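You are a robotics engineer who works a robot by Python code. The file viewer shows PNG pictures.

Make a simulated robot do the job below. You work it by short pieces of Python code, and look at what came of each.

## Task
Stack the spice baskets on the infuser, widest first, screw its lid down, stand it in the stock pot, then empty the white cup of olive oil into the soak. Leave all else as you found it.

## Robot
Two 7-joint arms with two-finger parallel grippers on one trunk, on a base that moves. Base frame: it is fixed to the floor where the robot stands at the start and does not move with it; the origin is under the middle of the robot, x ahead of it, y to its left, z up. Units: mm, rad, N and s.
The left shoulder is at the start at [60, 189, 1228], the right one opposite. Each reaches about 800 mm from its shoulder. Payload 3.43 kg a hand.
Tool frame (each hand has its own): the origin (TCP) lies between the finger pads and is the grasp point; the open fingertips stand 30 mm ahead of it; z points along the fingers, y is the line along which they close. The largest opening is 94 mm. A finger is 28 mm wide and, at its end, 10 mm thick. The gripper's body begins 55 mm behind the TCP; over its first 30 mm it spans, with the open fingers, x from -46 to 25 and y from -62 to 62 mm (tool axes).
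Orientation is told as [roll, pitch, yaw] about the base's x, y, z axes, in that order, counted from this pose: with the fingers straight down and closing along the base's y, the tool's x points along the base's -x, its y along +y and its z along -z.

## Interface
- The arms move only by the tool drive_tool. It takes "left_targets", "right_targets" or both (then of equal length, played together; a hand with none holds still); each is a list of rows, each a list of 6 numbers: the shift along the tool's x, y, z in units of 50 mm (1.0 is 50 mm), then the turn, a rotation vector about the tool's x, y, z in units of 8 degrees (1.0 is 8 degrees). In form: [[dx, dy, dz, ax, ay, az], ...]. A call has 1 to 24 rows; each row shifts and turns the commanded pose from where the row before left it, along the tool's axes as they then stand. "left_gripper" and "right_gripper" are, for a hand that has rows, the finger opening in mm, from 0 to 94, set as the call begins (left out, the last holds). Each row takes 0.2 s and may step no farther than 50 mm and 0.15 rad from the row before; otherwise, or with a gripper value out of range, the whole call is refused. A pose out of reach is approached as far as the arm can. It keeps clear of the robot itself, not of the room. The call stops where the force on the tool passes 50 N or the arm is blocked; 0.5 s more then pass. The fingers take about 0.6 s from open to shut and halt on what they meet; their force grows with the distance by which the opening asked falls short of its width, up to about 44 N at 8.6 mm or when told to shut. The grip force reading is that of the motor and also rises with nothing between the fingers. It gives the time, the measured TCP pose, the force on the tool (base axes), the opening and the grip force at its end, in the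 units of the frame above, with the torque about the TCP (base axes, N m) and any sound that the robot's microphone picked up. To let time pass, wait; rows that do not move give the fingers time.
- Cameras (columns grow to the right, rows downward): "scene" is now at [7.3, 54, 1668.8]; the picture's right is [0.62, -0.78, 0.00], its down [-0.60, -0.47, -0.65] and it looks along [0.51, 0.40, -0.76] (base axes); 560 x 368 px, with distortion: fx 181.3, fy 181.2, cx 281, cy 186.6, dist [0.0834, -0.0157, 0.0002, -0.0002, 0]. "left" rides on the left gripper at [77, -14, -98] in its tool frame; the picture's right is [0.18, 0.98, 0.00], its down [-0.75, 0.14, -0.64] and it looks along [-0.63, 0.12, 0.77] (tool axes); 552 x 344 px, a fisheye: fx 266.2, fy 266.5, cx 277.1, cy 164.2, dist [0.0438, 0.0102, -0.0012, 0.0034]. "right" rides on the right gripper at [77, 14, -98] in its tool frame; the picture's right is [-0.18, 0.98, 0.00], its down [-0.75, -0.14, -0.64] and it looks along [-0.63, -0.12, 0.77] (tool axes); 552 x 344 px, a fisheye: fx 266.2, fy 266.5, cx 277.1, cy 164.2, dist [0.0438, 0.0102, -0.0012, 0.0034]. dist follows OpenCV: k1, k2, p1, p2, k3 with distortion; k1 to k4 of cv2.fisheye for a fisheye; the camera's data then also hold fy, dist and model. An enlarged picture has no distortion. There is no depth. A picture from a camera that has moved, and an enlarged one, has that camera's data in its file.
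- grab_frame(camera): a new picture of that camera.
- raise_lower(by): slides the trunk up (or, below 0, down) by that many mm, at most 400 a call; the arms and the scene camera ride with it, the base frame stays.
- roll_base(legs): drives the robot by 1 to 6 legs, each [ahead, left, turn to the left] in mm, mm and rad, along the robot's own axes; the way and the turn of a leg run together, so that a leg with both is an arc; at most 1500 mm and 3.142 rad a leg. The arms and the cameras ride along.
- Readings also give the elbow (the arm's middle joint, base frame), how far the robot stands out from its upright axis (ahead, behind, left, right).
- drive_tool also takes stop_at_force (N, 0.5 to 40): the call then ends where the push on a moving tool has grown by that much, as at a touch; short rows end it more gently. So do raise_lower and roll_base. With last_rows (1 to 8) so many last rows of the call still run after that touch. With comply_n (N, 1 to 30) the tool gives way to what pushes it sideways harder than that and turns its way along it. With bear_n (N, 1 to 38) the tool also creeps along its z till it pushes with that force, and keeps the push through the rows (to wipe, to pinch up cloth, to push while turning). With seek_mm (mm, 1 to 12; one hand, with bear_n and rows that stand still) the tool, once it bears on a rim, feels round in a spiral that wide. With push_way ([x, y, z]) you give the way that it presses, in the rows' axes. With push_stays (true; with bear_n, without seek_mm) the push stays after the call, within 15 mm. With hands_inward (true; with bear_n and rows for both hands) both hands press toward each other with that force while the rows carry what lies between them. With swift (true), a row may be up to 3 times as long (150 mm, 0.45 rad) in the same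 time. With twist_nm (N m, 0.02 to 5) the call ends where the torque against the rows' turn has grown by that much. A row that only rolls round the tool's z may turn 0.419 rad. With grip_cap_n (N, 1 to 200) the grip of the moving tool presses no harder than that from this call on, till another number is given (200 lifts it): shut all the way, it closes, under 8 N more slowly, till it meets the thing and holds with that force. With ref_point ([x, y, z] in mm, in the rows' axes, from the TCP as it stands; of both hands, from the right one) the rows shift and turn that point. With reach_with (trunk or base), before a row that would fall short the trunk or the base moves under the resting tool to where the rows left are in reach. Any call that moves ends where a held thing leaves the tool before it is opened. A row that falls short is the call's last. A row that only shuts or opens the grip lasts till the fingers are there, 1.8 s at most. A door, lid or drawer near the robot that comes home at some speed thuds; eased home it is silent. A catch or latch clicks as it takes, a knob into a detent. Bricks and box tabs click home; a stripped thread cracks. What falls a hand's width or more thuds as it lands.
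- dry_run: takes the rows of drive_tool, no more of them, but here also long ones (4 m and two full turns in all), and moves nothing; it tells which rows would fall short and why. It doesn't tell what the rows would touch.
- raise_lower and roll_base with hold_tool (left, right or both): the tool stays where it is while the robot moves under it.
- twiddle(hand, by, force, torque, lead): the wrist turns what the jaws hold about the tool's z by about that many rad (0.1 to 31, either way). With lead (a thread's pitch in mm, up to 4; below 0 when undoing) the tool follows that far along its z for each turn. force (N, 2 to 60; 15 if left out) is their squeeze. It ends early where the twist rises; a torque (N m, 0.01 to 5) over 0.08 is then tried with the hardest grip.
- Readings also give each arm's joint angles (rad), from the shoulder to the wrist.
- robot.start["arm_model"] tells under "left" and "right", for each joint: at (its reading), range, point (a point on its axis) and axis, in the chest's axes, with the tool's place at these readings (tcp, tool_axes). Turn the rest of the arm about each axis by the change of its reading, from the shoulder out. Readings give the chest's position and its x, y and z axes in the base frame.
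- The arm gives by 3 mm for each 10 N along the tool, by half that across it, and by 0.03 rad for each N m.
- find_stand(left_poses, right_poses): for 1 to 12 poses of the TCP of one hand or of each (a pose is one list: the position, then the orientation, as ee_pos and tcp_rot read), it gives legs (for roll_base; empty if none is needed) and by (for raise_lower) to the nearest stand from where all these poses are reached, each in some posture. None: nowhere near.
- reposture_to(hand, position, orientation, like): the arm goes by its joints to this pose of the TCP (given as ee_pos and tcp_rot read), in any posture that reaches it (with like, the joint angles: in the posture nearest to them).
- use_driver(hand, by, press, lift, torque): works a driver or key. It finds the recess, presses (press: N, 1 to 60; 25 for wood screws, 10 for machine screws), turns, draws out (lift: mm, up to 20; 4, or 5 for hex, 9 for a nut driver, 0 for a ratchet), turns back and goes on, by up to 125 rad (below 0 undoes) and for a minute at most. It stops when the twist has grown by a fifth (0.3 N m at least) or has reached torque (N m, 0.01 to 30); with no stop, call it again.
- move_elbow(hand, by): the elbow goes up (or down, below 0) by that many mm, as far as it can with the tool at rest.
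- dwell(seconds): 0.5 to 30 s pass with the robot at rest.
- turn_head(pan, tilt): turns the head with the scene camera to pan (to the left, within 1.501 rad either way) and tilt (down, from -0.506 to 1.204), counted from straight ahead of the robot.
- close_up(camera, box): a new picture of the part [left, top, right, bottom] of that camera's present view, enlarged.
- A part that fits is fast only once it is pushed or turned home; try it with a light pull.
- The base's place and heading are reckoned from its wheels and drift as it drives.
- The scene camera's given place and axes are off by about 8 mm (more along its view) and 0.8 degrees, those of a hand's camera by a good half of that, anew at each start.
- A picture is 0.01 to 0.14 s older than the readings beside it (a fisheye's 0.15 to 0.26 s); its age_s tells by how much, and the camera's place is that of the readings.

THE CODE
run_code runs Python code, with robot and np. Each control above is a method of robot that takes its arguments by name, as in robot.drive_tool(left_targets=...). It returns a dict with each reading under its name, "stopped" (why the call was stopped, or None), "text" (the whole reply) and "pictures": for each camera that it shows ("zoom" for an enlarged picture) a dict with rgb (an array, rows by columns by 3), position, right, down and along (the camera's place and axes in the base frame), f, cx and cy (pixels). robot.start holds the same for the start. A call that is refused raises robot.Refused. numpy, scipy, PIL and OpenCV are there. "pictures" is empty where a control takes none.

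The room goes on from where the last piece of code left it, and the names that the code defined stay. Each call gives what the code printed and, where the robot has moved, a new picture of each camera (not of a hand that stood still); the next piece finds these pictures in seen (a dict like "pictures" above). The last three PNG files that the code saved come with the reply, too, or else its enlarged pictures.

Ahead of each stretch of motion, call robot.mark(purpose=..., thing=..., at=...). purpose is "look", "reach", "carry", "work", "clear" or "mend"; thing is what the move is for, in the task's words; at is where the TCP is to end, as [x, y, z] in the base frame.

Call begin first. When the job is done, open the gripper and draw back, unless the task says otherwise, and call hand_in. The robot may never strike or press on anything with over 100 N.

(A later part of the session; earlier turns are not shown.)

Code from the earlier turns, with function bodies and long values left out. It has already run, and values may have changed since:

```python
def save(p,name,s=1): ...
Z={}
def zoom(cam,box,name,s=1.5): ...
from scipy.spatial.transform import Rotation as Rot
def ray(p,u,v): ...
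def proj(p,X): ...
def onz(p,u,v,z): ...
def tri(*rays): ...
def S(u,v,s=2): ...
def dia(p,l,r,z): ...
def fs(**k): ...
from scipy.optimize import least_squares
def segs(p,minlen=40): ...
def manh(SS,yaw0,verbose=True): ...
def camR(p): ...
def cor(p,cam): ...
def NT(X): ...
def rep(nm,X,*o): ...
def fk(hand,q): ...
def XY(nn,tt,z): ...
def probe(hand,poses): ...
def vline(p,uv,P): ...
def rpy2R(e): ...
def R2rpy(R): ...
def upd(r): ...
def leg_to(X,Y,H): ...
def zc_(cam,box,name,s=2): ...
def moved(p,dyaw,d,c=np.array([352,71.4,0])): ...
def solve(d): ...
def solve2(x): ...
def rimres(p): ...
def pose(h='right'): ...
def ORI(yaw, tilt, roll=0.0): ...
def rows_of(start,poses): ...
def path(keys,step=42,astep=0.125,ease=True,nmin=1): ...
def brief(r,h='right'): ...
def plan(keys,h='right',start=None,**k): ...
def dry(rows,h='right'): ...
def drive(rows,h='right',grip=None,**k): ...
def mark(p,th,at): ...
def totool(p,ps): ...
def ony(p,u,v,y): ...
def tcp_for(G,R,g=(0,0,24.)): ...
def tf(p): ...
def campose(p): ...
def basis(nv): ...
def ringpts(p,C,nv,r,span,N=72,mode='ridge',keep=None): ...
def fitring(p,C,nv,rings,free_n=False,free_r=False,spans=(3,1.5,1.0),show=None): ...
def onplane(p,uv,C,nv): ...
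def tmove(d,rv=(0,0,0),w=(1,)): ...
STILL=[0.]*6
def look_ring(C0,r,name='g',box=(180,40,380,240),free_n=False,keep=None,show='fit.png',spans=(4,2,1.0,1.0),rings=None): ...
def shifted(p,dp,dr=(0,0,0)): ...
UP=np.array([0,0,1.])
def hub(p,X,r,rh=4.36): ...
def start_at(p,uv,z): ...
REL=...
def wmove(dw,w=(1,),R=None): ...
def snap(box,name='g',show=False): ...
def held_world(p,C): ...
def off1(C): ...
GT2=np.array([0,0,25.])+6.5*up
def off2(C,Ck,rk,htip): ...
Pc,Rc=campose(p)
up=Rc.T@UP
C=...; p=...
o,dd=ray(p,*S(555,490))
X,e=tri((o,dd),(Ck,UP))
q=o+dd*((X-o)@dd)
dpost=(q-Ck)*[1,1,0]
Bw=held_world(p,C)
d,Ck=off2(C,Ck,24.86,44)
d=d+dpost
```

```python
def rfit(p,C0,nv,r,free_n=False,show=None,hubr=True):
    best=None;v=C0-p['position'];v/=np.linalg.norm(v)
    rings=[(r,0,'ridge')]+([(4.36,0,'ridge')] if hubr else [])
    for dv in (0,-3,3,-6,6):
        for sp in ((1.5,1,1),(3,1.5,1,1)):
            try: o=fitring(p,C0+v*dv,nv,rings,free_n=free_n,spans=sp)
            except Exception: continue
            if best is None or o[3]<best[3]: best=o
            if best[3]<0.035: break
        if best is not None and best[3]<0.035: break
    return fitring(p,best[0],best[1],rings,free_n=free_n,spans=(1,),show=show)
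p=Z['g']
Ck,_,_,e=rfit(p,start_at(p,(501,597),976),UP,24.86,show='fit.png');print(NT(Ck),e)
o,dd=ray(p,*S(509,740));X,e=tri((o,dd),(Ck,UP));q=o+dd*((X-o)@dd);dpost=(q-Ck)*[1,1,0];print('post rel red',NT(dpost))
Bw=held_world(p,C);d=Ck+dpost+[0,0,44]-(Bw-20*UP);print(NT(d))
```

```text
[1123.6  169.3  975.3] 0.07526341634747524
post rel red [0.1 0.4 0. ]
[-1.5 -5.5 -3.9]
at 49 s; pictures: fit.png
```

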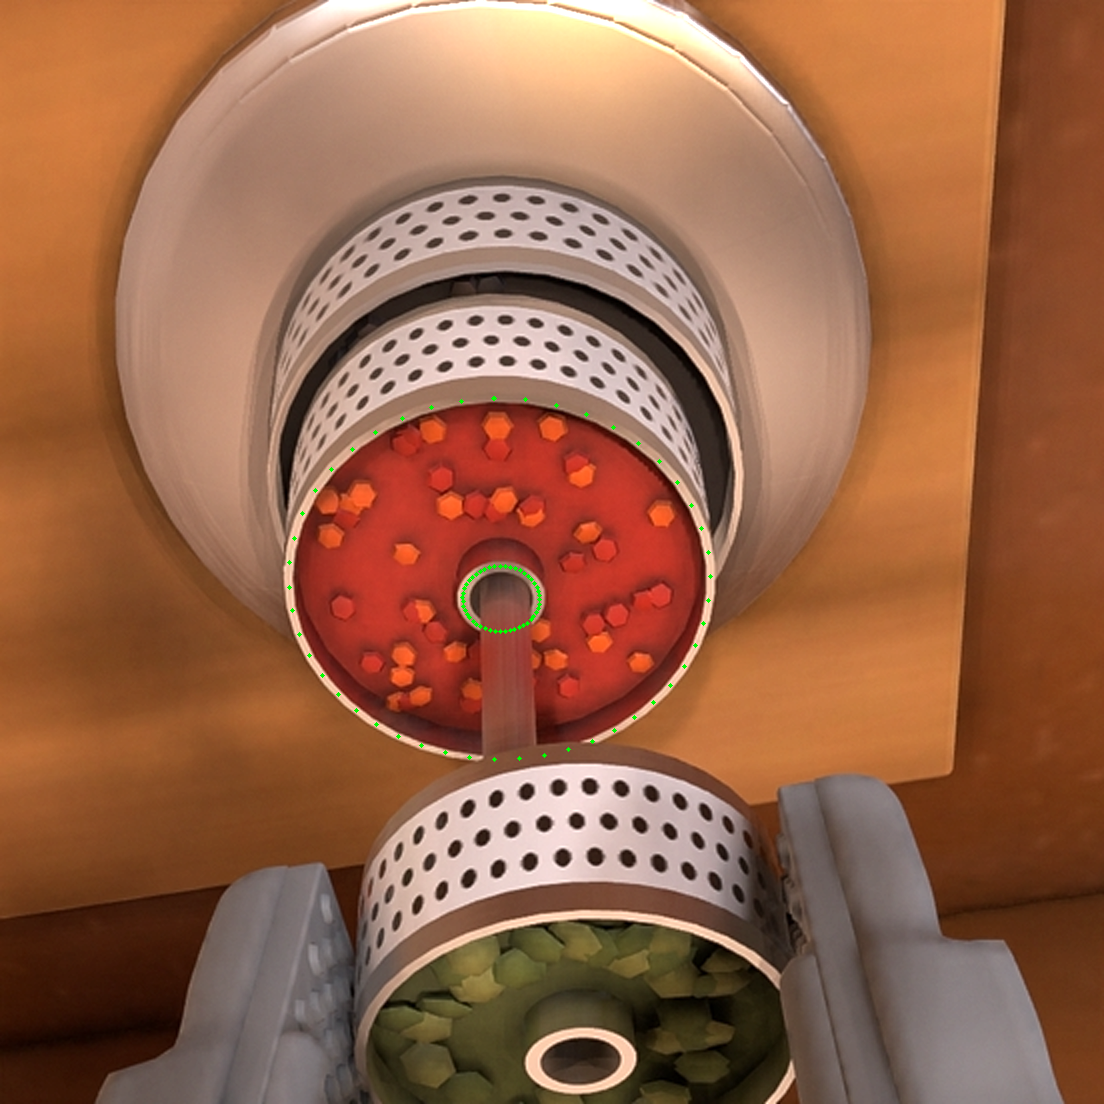

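```python
print(Z['g']['age_s'])
r=upd(robot.dwell(seconds=0.5));brief(r)
def off3(C,Ck,rk,htip,hb=20,dp=np.zeros(3)):
    p=snap([190,0,360,150])
    best=None
    for s_ in ([0,0,0],[0,3,0],[0,-3,0],[3,0,0],[-3,0,0]):
        o=rfit(p,Ck+XY(*s_),UP,rk)
        if best is None or o[3]<best[3]: best=o
        if best[3]<0.09: break
    Ck,_,_,e=fitring(p,best[0],UP,[(rk,0,'ridge')],spans=(1,),show='fit.png')
    Bw=held_world(p,C);d=Ck+dp+[0,0,htip]-(Bw-hb*UP);print('tip-bore',NT(d),round(e,3),NT(Ck));return d,Ck
d,Ck=off3(C,Ck,24.86,44,dp=dpost)
```

```text
0.233
t 49.5 stop None NT [1114.6  175.2 1052.2] rpy [ -0.3 -16.    0.4] F [0.9, 0.6, -0.4] T [0.04, -0.02, -0.02] w 41.2 16.3 q [1.393, 0.925, 0.321, 1.215, -0.136, 0.405, 0.298] chest 1326.6
tip-bore [-0.7 -5.5 -3.5] 0.047 [1124.2  169.4  975.7]
at 50 s; pictures: scene, fit.png
```

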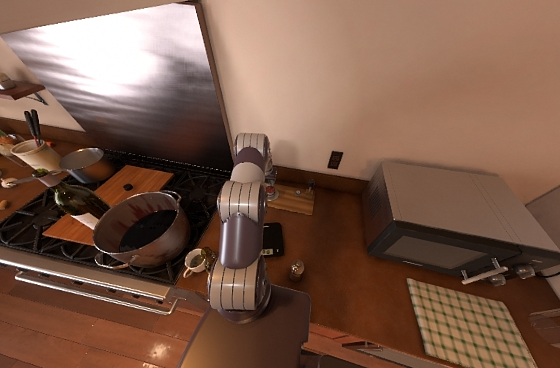

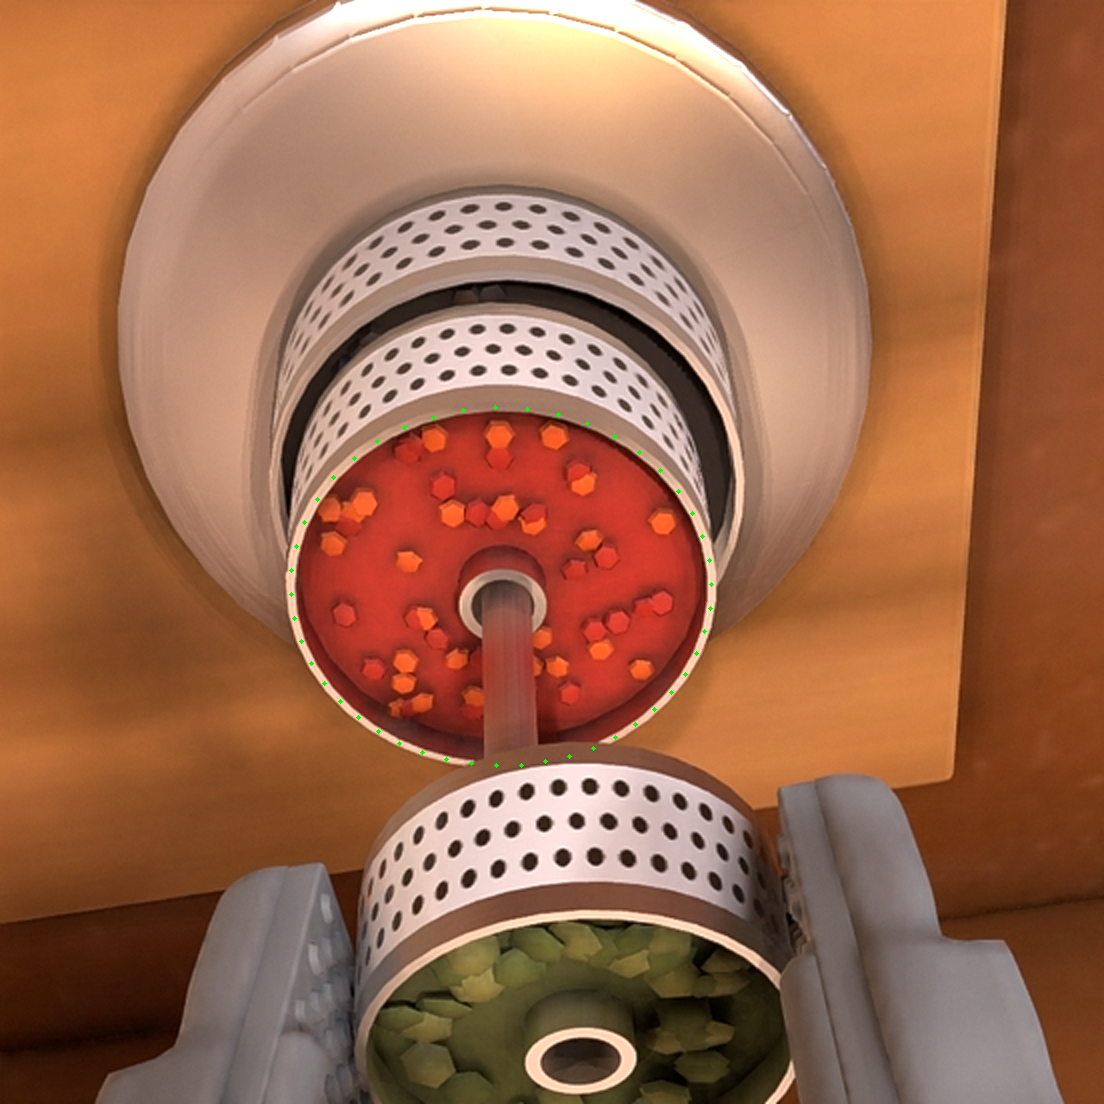

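```python
r=drive(wmove([d[0],d[1],-1.5])+[STILL]*3)
d,Ck=off3(C,Ck,24.86,44,dp=dpost)
if np.linalg.norm(d[:2])<1.3:
    drop=d[2]-44
    rows=wmove([d[0]*.7,d[1]*.7,-2])+wmove([0,0,drop+2-0.5],w=(1,2,3,3,1))+[STILL]
    r=drive(rows,stop_at_force=5)
    p=snap([180,40,380,240],show=True)
```

```text
t 50.4 stop None NT [1113.5  169.9 1051.1] rpy [ -0.3 -16.    0.4] F [-0.9, -0.9, -1.0] T [-0.02, 0.02, -0.02] w 41.2 16.7 q [1.403, 0.922, 0.325, 1.223, -0.133, 0.398, 0.283] chest 1326.6
    ["right joints allow a turn about the tool's z of: [2.618, -3.142]"]
tip-bore [ 0.2  0.4 -3. ] 0.051 [1123.2  169.6  974.8]
t 53.0 stop None NT [1111.5  171.2 1003.2] rpy [ -0.3 -16.2   0.4] F [0.0, 0.8, 1.5] T [0.02, -0.04, 0.01] w 41.2 16.4 q [1.401, 1.033, 0.344, 1.155, -0.157, 0.333, 0.311] chest 1326.6
    ["right joints allow a turn about the tool's z of: [2.618, -3.316]"]
at 53 s; pictures: scene, right, fit.png, g.png
```

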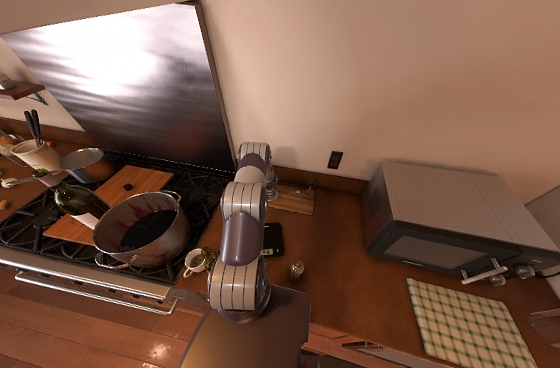

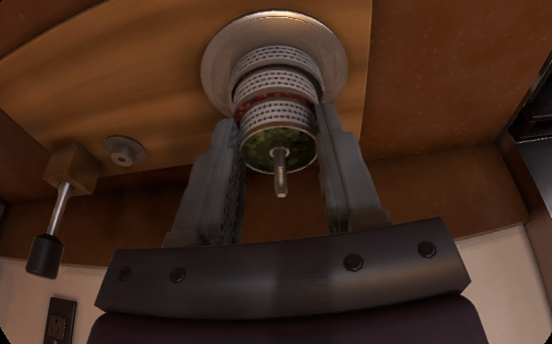

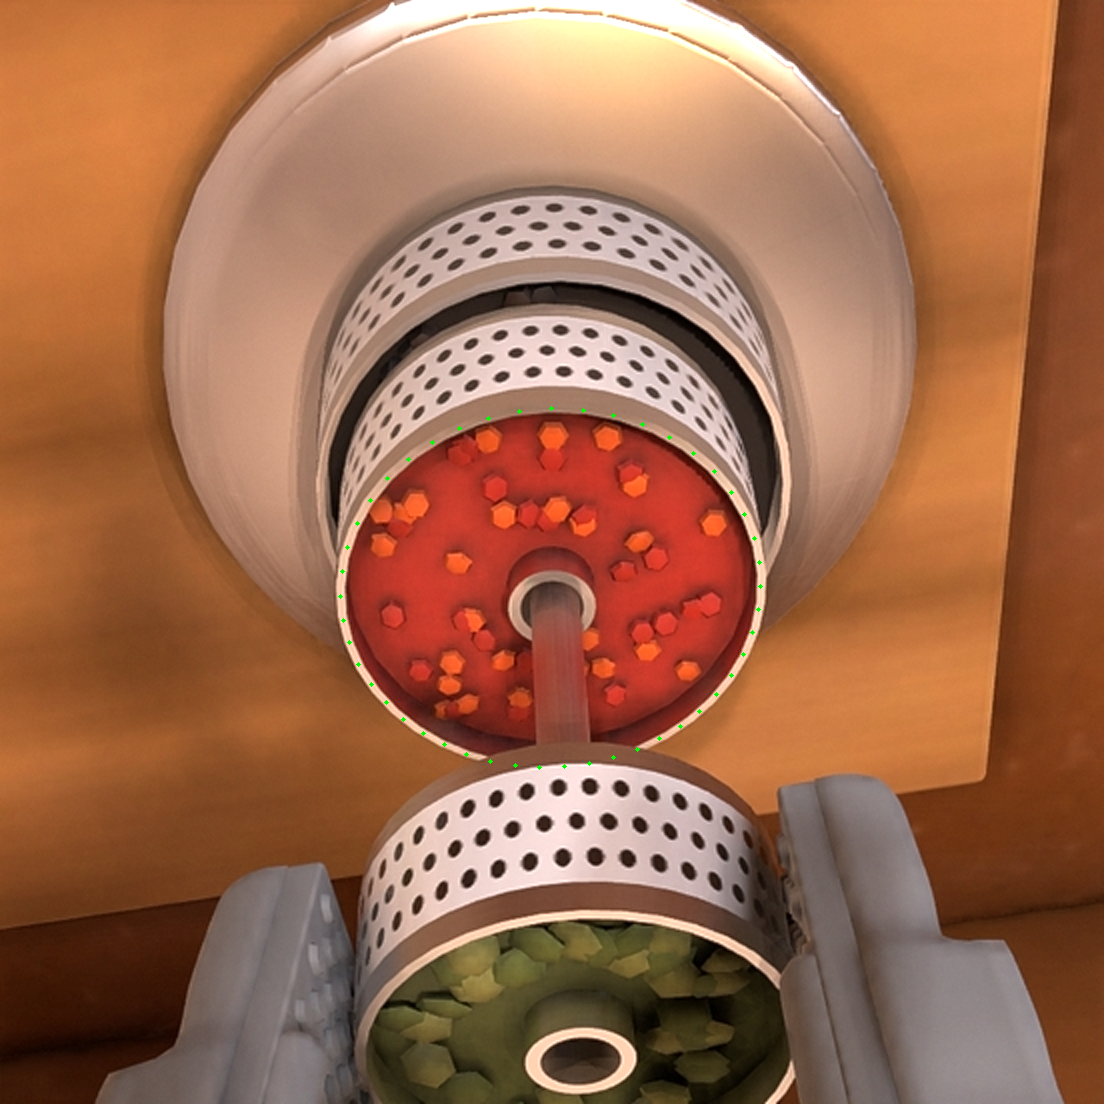

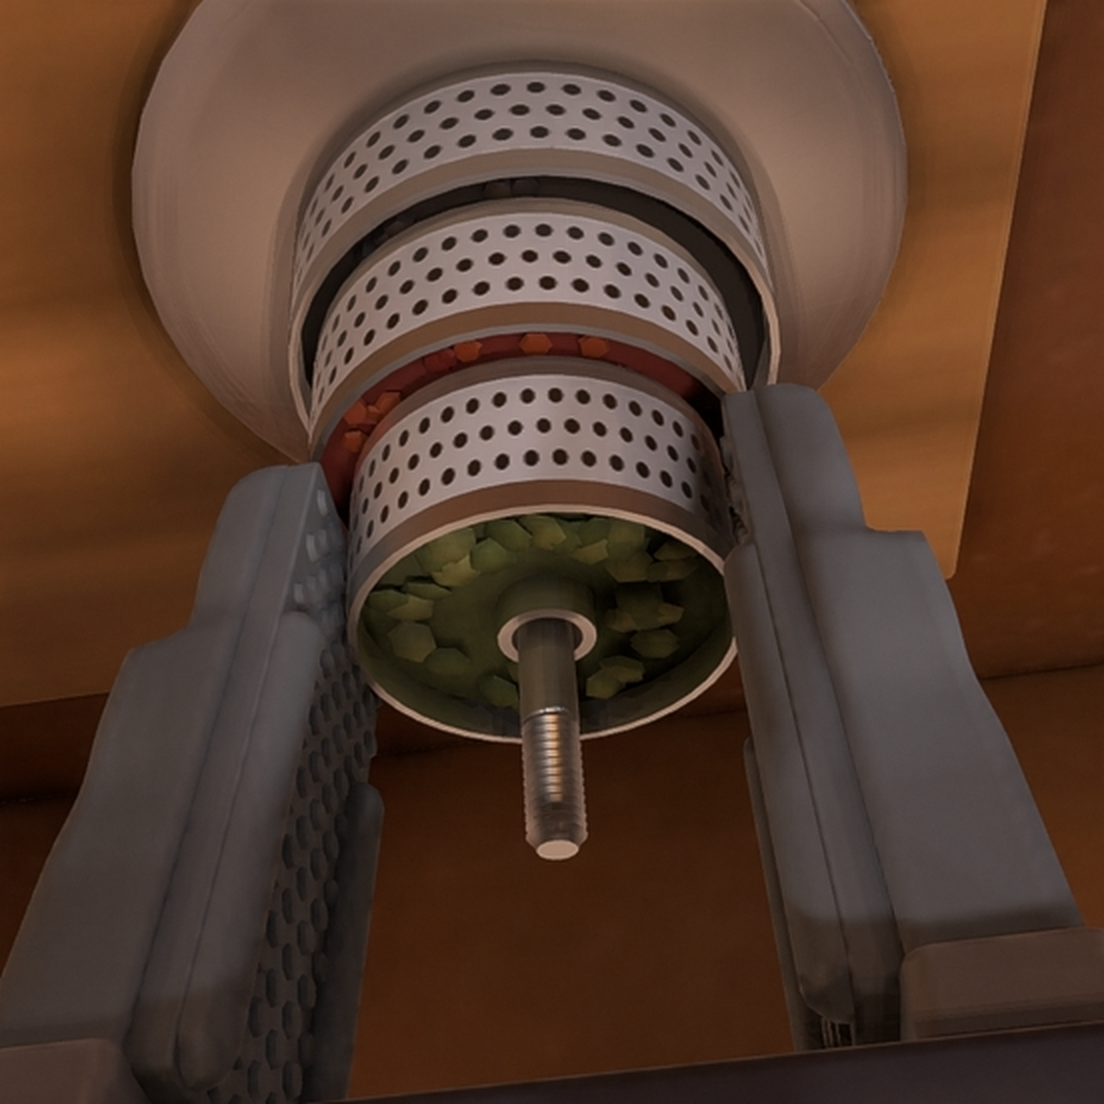

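```python
Pn,Rn=pose()
p=snap([60,100,190,200],'lid0',show=True)
POST=Pn+Rn@C;POST[2]+=24;print('post top',NT(POST))
LID=POST+REL['lid']-REL['top'];print(NT(LID))
RL=ORI(-52,21);GL=np.array([3.3,0,25.5])
mark('clear','narrowest (green) spice basket',Pn+[0,0,50])
r=drive([STILL],grip=53)
mark('reach','infuser lid',LID-RL@GL)
hov=LID-RL@GL+[0,0,38]+XY(-4,5,0)
keys=[(Pn+XY(-4,0,42),ORI(-2,17)),(Pn+XY(-2,-30,66),ORI(-16,19)),(hov+XY(-14,26,50),ORI(-44,21)),(hov,RL)]
rows=plan(keys,step=30)+[STILL]*3;dry(rows)
dry(rows_of(pose(),[(hov,RL),(LID-RL@GL,RL)]))
```

```text
post top [1119.8  171.2 1012.2]
[1164.1   15.2  933.8]
t 53.5 stop None NT [1110.1  170.8 1003.2] rpy [ -0.3 -16.    0.4] F [-0.2, 0.7, -0.4] T [0.02, -0.02, 0.01] w 53.2 0.0 q [1.4, 1.033, 0.344, 1.157, -0.159, 0.335, 0.314] chest 1326.6
    ["right joints allow a turn about the tool's z of: [2.618, -3.316]"]
14 rows: every row is in reach
2 rows: every row is in reach
at 54 s; pictures: scene, right, lid0.png
```

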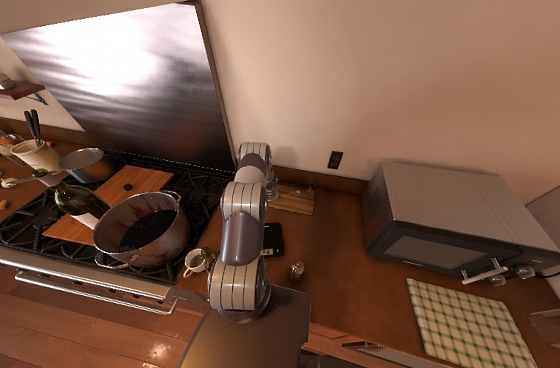

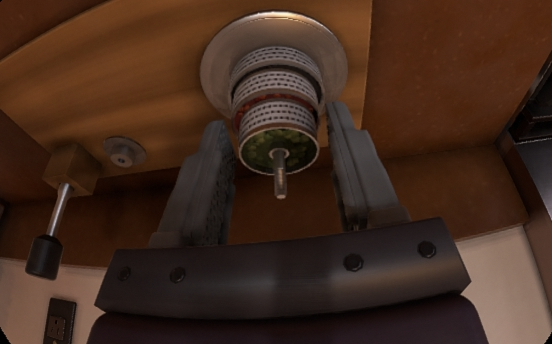

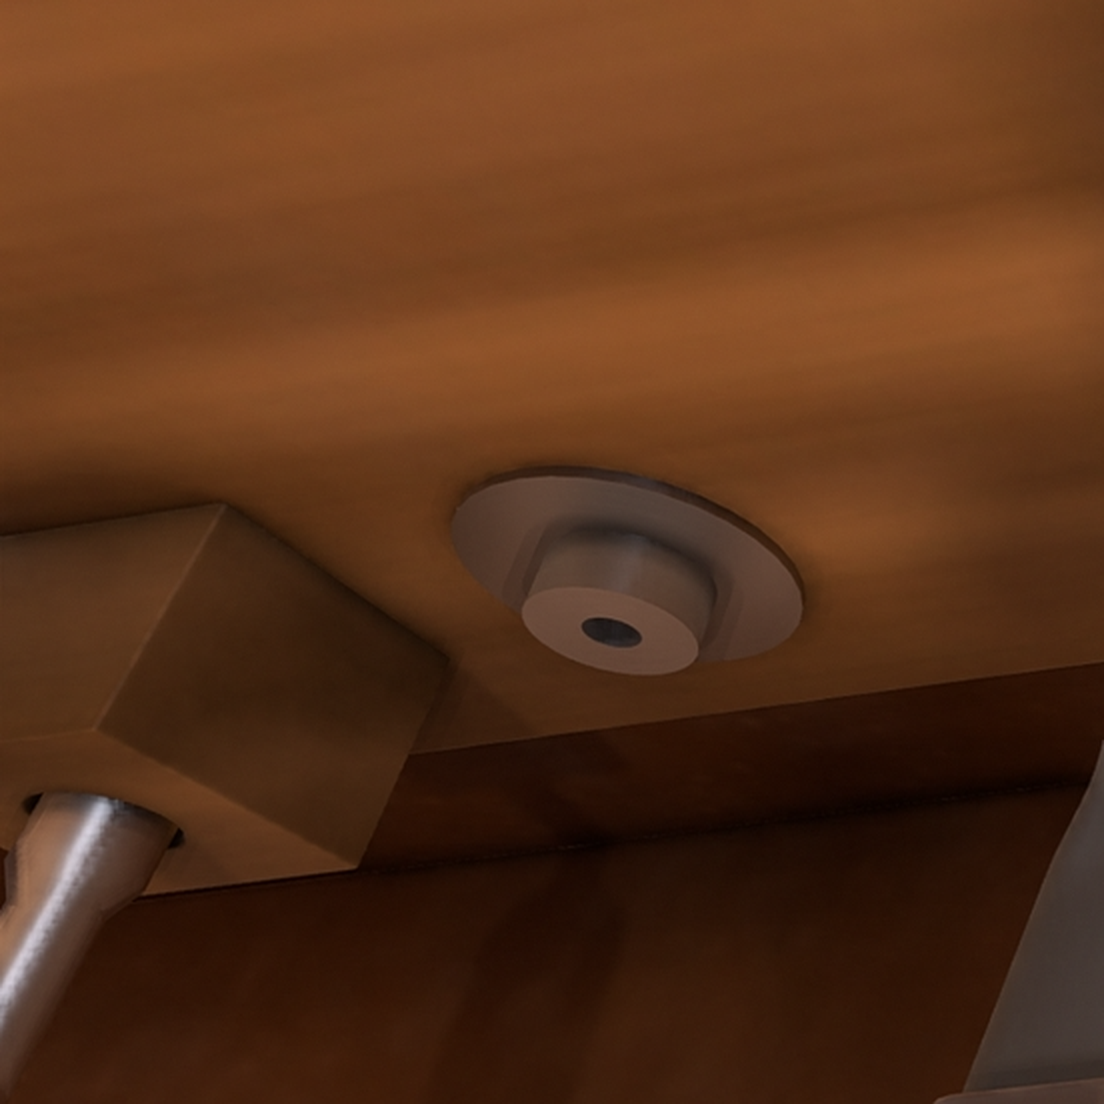

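```python
def circ(p,pts,z):
    X=np.array([onz(p,*S(*q),z)[:2] for q in pts]);s=least_squares(lambda x:np.linalg.norm(X-x[:2],axis=1)-x[2],[*X.mean(0),10]);return np.r_[s.x[:2],z],s.x[2],np.abs(s.fun).max()
p=Z['lid0'];zt=held_world(p,C)[2]-20-20-6.5-7.7
ck,rk,e=circ(p,[(523,612),(540,591),(580,585),(640,598),(690,630),(699,650),(680,671),(640,675),(580,662),(535,636)],zt);print('knob',NT(ck),rk,e)
for dz in (9,10,11):
    cf,rf,e=circ(p,[(452,528),(470,494),(520,477),(580,477),(660,492),(740,530),(790,576),(803,610),(785,642),(740,658),(465,565),(495,595)],zt-dz);print('flange',dz,NT(cf),rf,e)
r=drive(rows,grip=36)
p=snap([200,30,360,190],'lid1',show=True)
```

```text
knob [1169.8   14.4  940.5] 11.074977274812774 0.22174507858285075
flange 9 [1168.7   15.5  931.5] 22.25943929763836 0.3386357148494632
flange 10 [1169.8   14.4  930.5] 22.411933978064003 0.3409556362418229
flange 11 [1170.9   13.2  929.5] 22.56442865850011 0.34327555770211404
t 56.6 stop None NT [1157.7   24.5  993.1] rpy [  0.2 -20.7 -52. ] F [0.9, 0.2, 0.0] T [-0.03, 0.02, 0.01] w 35.6 0.1 q [1.587, 1.257, 0.278, 0.785, -0.473, 0.642, 1.255] chest 1326.6
    ["right joints allow a turn about the tool's z of: [1.745, -4.189]"]
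at 57 s; pictures: scene, right, lid1.png
```

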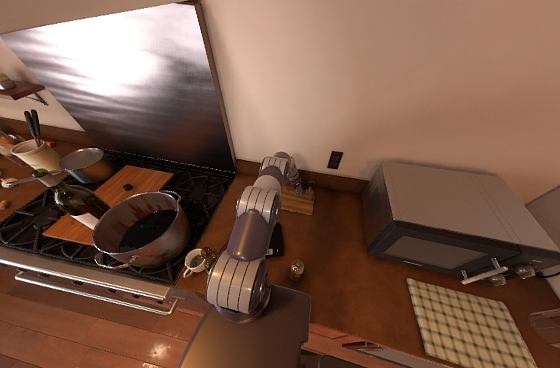

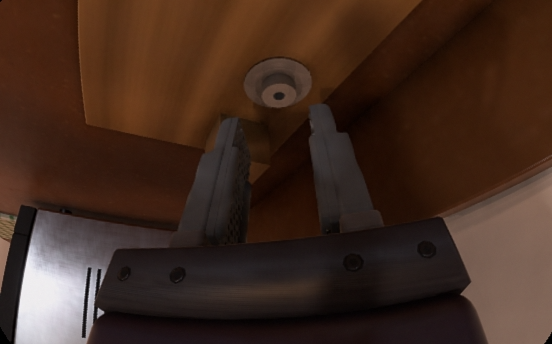

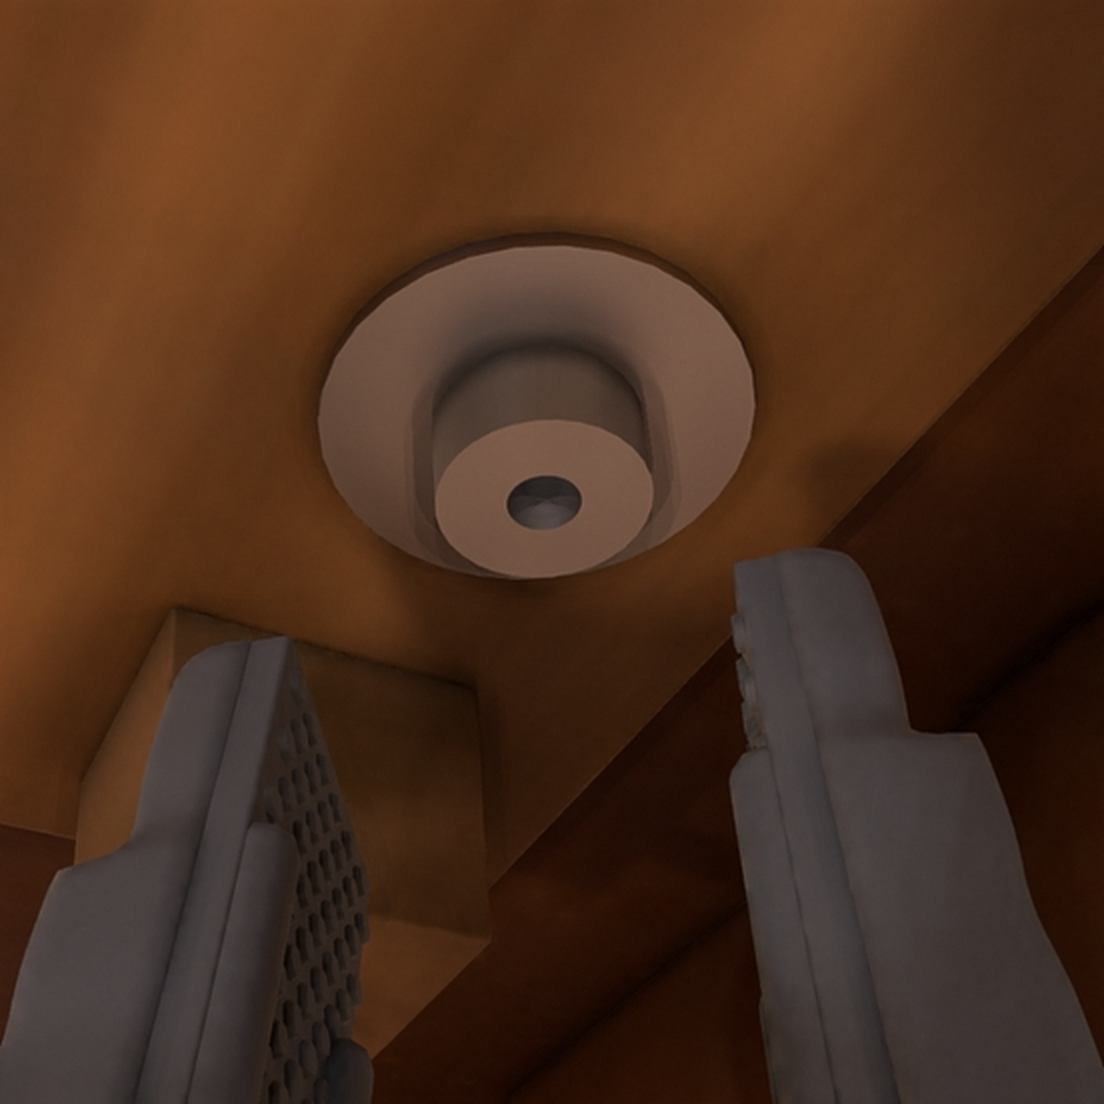

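```python
print(ony(tf(p),*S(287,636),-18-1.3),ony(tf(p),*S(735,563),18+1.3))
def blue(p):
    q=dict(p);b_=p['rgb'][...,2];q['rgb']=np.stack([p['rgb'][...,0],np.clip(b_*1.6,0,255).astype(np.uint8),b_],-1);return q
def fitlid(p,C0,up,free_n=False,spans=(2,1,1),show='fit.png'):
    return fitring(blue(p),C0-10*up,up,[(22.35,0,'down'),(11.05,10,'down'),(3.75,10,'up')],free_n=free_n,spans=spans,show=show)
Pc,Rc=campose(p);up=Rc.T@UP
C0=onplane(tf(p),S(544,502),Rc.T@(LID+[0,0,1]-Pc),up)
Cf,nv,rs,e=fitlid(tf(p),C0,up);CL=Cf+10*nv;print(CL,rs,e,NT(Pc+Rc@CL),NT(Pc))
print('flange thick',vline(tf(p),S(545,233),Cf)[0])
```

```text
[ 13.7 -19.3  30.4] [10.  19.3 37.5]
[ 7.6  2.  60.3] [22.35, np.float64(10.918493381769473), np.float64(3.764245095769618)] 0.02943919653590754 [1167.6   14.1  935.7] [1157.2   23.8  994.9]
flange thick 132.70031670531077
at 57 s; pictures: fit.png
```

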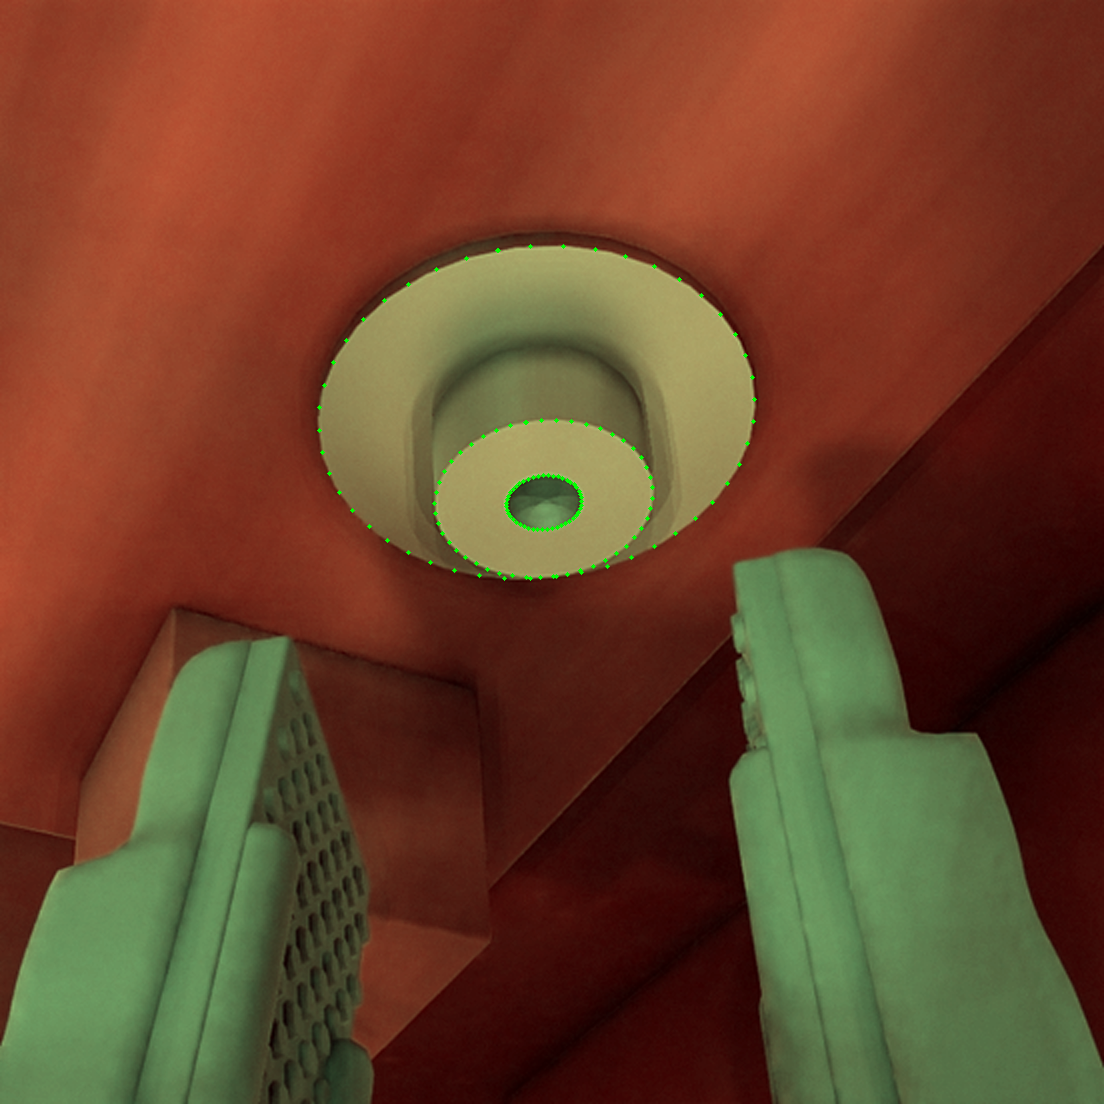

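```python
d=CL-GL
r=drive(tmove(d,w=(2,3,2,1))+[STILL]*2,stop_at_force=4)
p=snap([210,70,350,210],'lid2',show=True)
Pc,Rc=campose(p);up=Rc.T@UP
Cf,nv,rs,e=fitlid(tf(p),GL,up,spans=(4,3,2,1,1));CL=Cf+10*nv;print(CL,rs,e,NT(Pc+Rc@CL),NT(Pc))
```

```text
t 58.5 stop None NT [1163.8   19.8  961.3] rpy [  0.2 -20.7 -52. ] F [0.6, -0.4, 0.1] T [0.0, 0.03, 0.01] w 35.6 0.0 q [1.599, 1.421, 0.209, 0.66, -0.454, 0.667, 1.222] chest 1326.6
    ["right joints allow a turn about the tool's z of: [1.745, -4.189]"]
[ 4.3  0.1 25.8] [22.35, np.float64(10.932898386817087), np.float64(3.759920564838506)] 0.025790157007574255 [1168.4   14.4  935.6] [1165.2   18.2  961.3]
at 59 s; pictures: scene, right, lid2.png, fit.png
```

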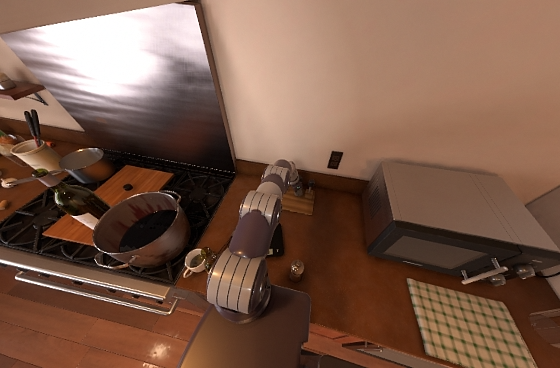

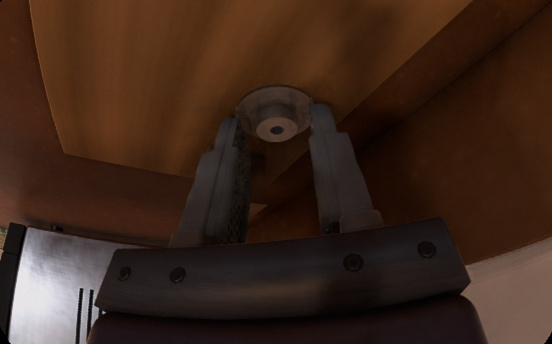

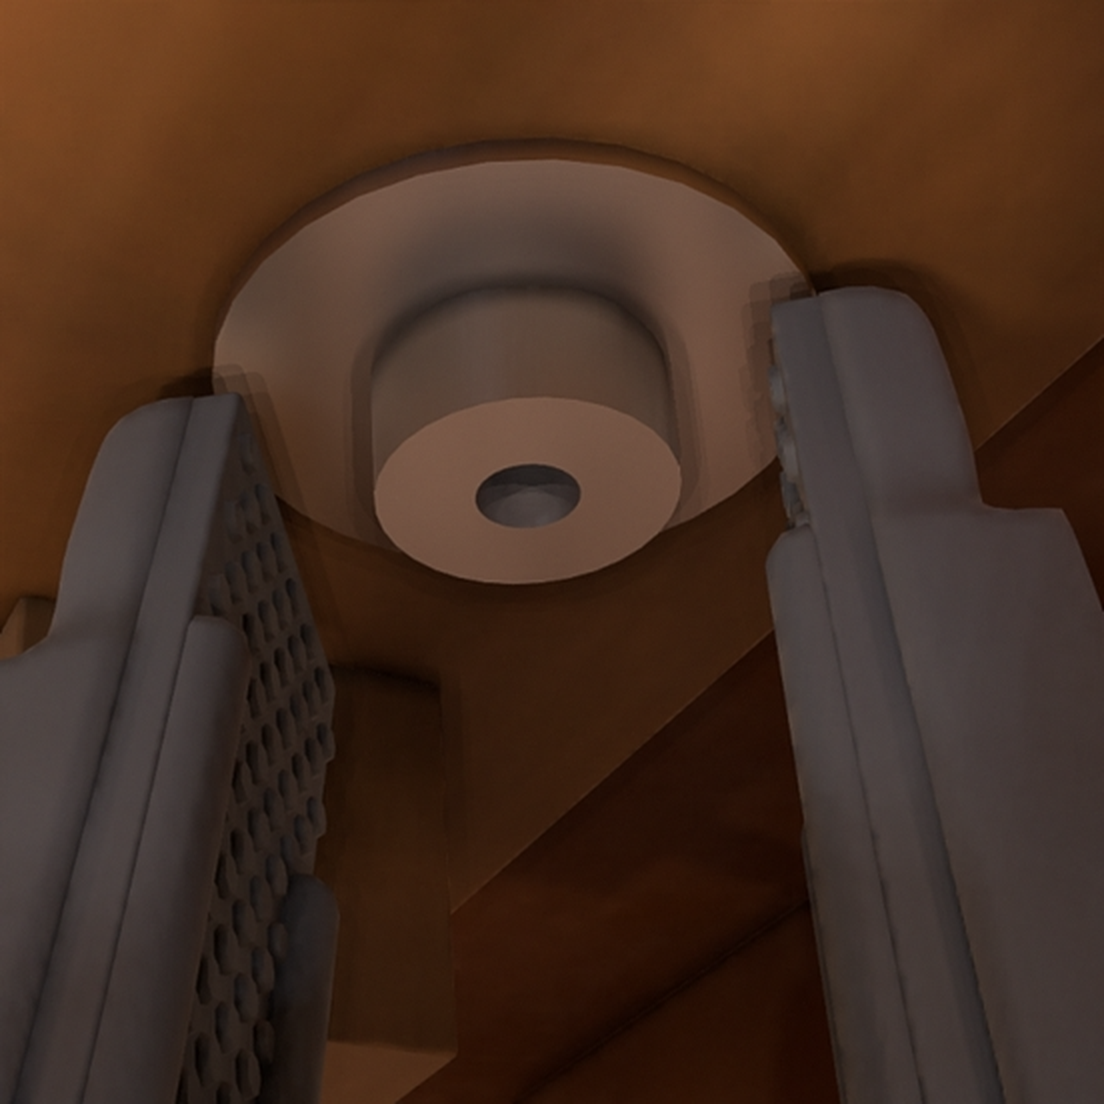

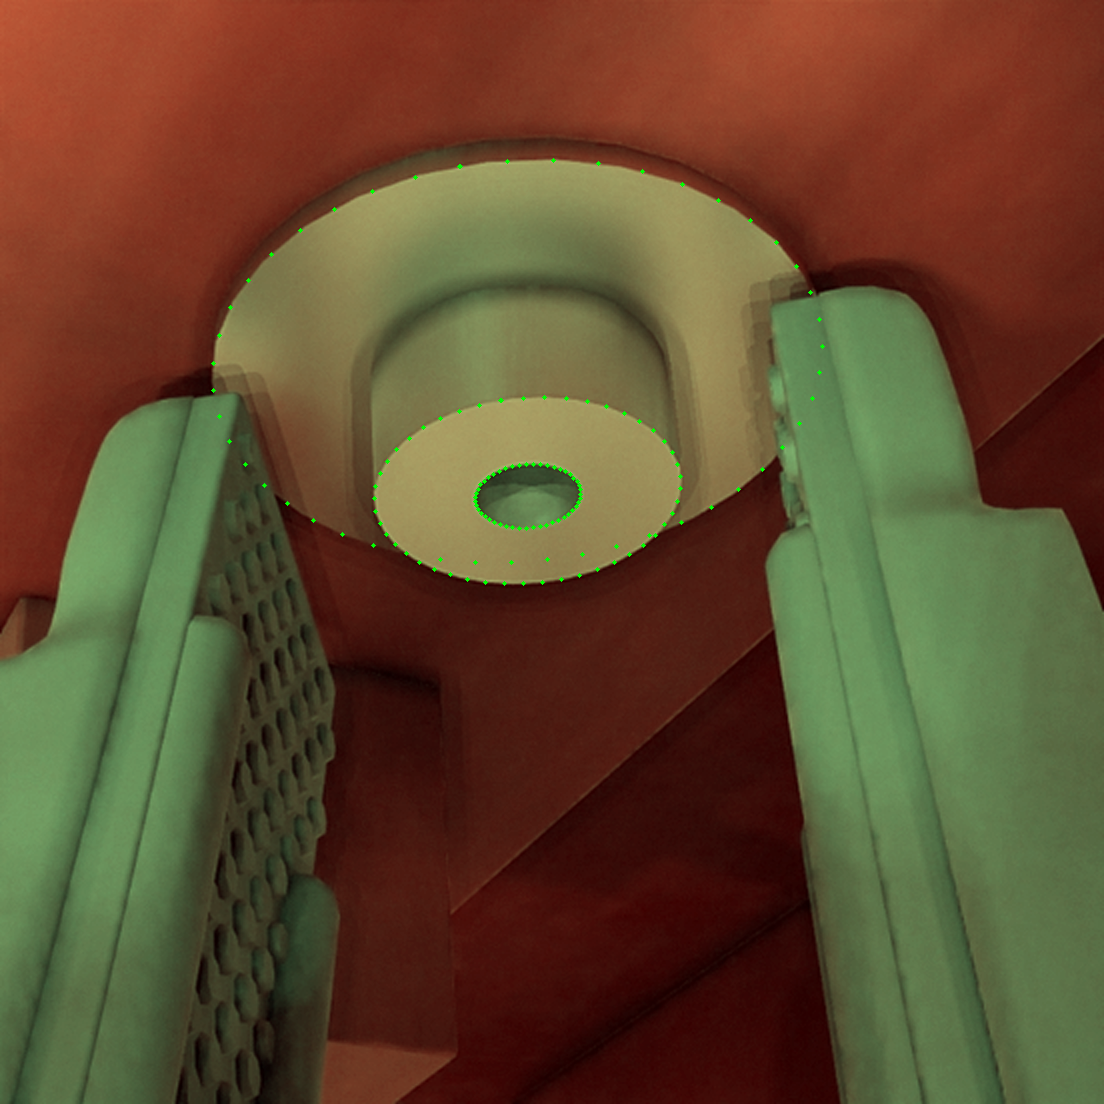

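```python
r=drive([STILL],grip=0,grip_cap_n=15)
Pn,Rn=pose();K=Pn+Rn@CL
SPOT=XY(1085,55,K[2])
Rz=lambda deg:Rot.from_euler('z',np.radians(deg)).as_matrix()
def at(Kw,R,g): return (np.array(Kw)-R@g,R)
mark('carry','infuser lid',at(SPOT,Rz(52)@Rn,CL)[0])
keys=[at(K+XY(-5,4,9),Rz(2)@Rn,CL),at((K+SPOT)/2+[0,0,14],Rz(22)@Rn,CL),at(SPOT+[0,0,6],Rz(52)@Rn,CL)]
rows=plan(keys,step=22)
if 19<r['right_width']<24:
    r=drive(rows)
    r=drive(wmove([0,0,-7.5],w=(1,1,1))+[STILL],stop_at_force=2.5)
    p=snap([210,70,350,210],'lid3',show=True)
```

```text
t 60.0 stop None NT [1163.9   19.7  961.4] rpy [  0.2 -20.7 -52. ] F [-0.3, -0.2, -0.4] T [0.01, 0.01, 0.02] w 20.4 12.1 q [1.599, 1.421, 0.209, 0.66, -0.454, 0.665, 1.22] chest 1326.6
    ["right joints allow a turn about the tool's z of: [1.745, -4.189]"]
t 62.6 stop None NT [1081.    56.2  967.4] rpy [  0.3 -21.   -0.3] F [0.1, -0.2, -0.4] T [0.01, 0.02, 0.02] w 20.4 12.6 q [1.651, 1.206, 0.014, 1.595, -0.66, -0.047, 0.597] chest 1326.6
    ["right joints allow a turn about the tool's z of: [2.443, -5.76]"]
t 64.6 stop stopped in row 4 (right hand): the force on the tool changed by as much as was asked; the commanded pose now lies on the row's line, as far along as the tool got NT [1081.2   56.3  960.3] rpy [  0.3 -21.   -0.4] F [0.8, 1.1, 0.2] T [-0.01, 0.03, 0.04] w 20.4 12.0 q [1.649, 1.211, 0.042, 1.564, -0.635, -0.049, 0.574] chest 1326.6
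    ["right joints allow a turn about the tool's z of: [2.618, -5.76]", "stopped in row 4 (right hand): the force on the tool changed by as much as was asked; the commanded pose now lies on the row's line, as far along as the tool got"]
at 65 s; pictures: scene, right, lid3.png
```

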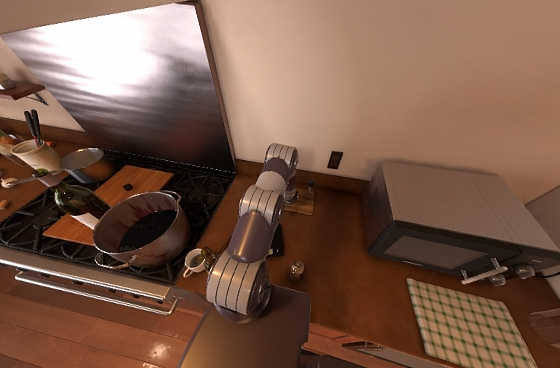

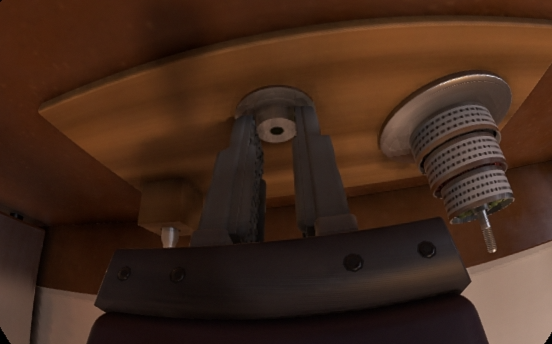

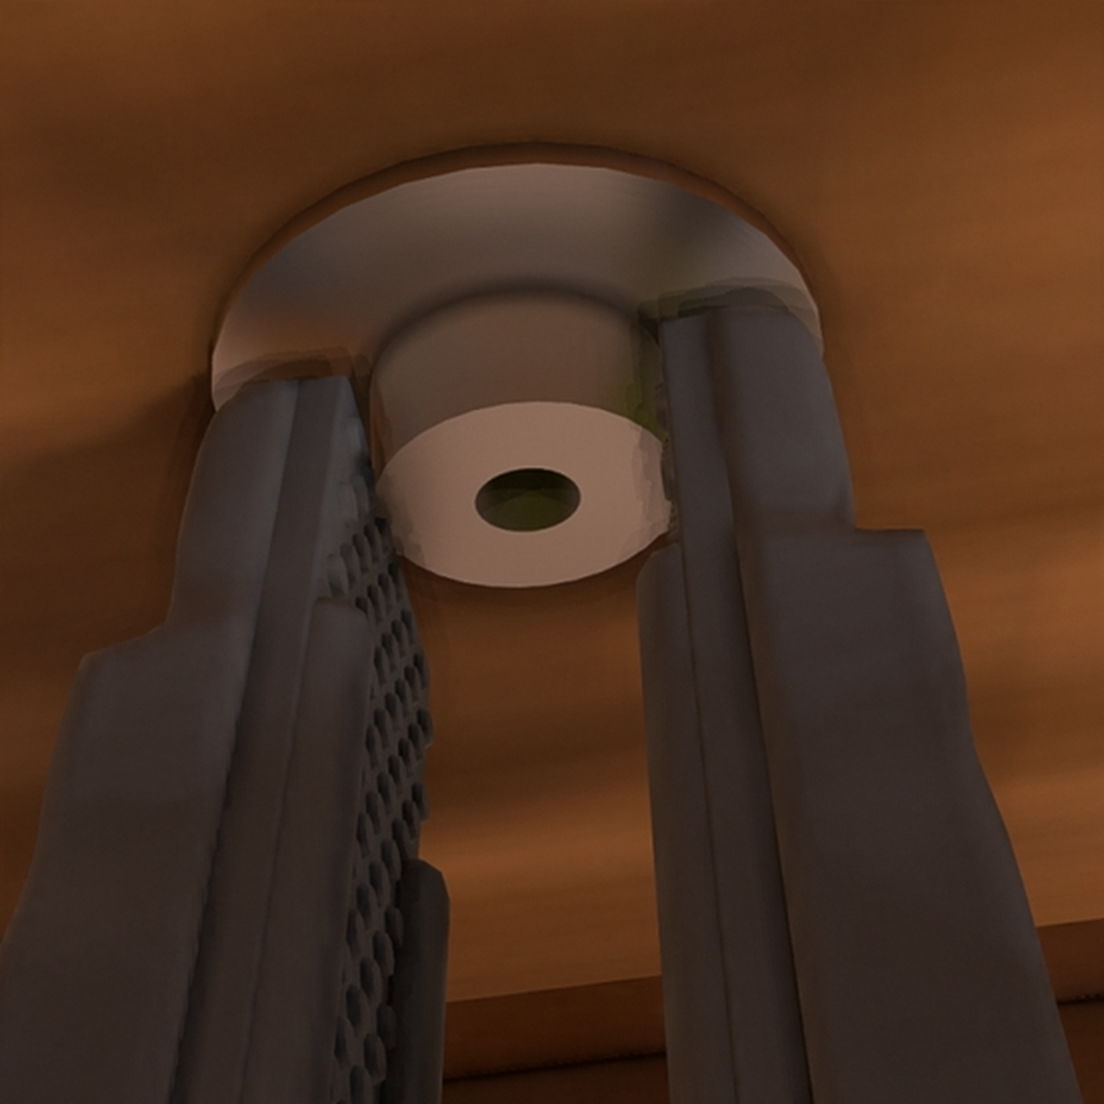

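```python
Pn,Rn=pose();K=Pn+Rn@CL
RV=ORI(35,0);GV=np.array([0,0,22.5])
mark('reach','infuser lid',K-RV@GV)
r=drive([STILL],grip=34)
keys=[at(K,ORI(12,10),np.array([2,0,25.5])),at(K,RV,GV+[0,0,1])]
rows=plan(keys,step=22,astep=0.11)+[STILL]*3
r=drive(rows)
p=snap([210,70,350,210],'lid4',show=False)
Pc,Rc=campose(p);up=Rc.T@UP
Cf,nv,rs,e=fitlid(tf(p),GV+[0,0,1],up,spans=(4,3,2,1,1));CL=Cf+10*nv;print(CL,rs,e,NT(Pc+Rc@CL),NT(Pc),np.degrees(up))
Cf,nv,rs,e=fitlid(tf(p),CL,up,free_n=True,spans=(1,1));print(Cf+10*nv,np.degrees(nv))
```

```text
t 65.2 stop None NT [1081.2   56.2  960.1] rpy [  0.3 -20.9  -0.4] F [-0.2, 0.3, -0.5] T [-0.01, 0.03, 0.02] w 34.6 0.0 q [1.649, 1.213, 0.037, 1.566, -0.639, -0.047, 0.578] chest 1326.6
    ["right joints allow a turn about the tool's z of: [2.618, -5.76]"]
t 67.8 stop None NT [1082.3   54.9  959.7] rpy [  0.1 -13.8   7.9] F [-0.4, 0.1, 0.8] T [0.01, -0.01, 0.01] w 34.6 0.1 q [1.66, 1.576, -0.478, 1.634, -2.838, -0.182, 2.628] chest 1354.1
    ['right hand out of reach, approached as far as the arm can: row 3 (row 3: joint 5 at its end (1 is at the shoulder); short by 2.0 mm and 0.07 rad)', "right joints allow a turn about the tool's z of: [0.349, -5.585]"]
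[13.7  2.4  4. ] [22.35, np.float64(8.074338262551466), np.float64(2.59712939684043)] 0.323651961040643 [1070.4   57.1  953. ] [1082.9   56.4  960.2] [-13.6   0.1 -55.7]
[13.8  2.5  4.2] [-14.7  -0.2 -55.4]
at 68 s; pictures: scene, right, fit.png
```

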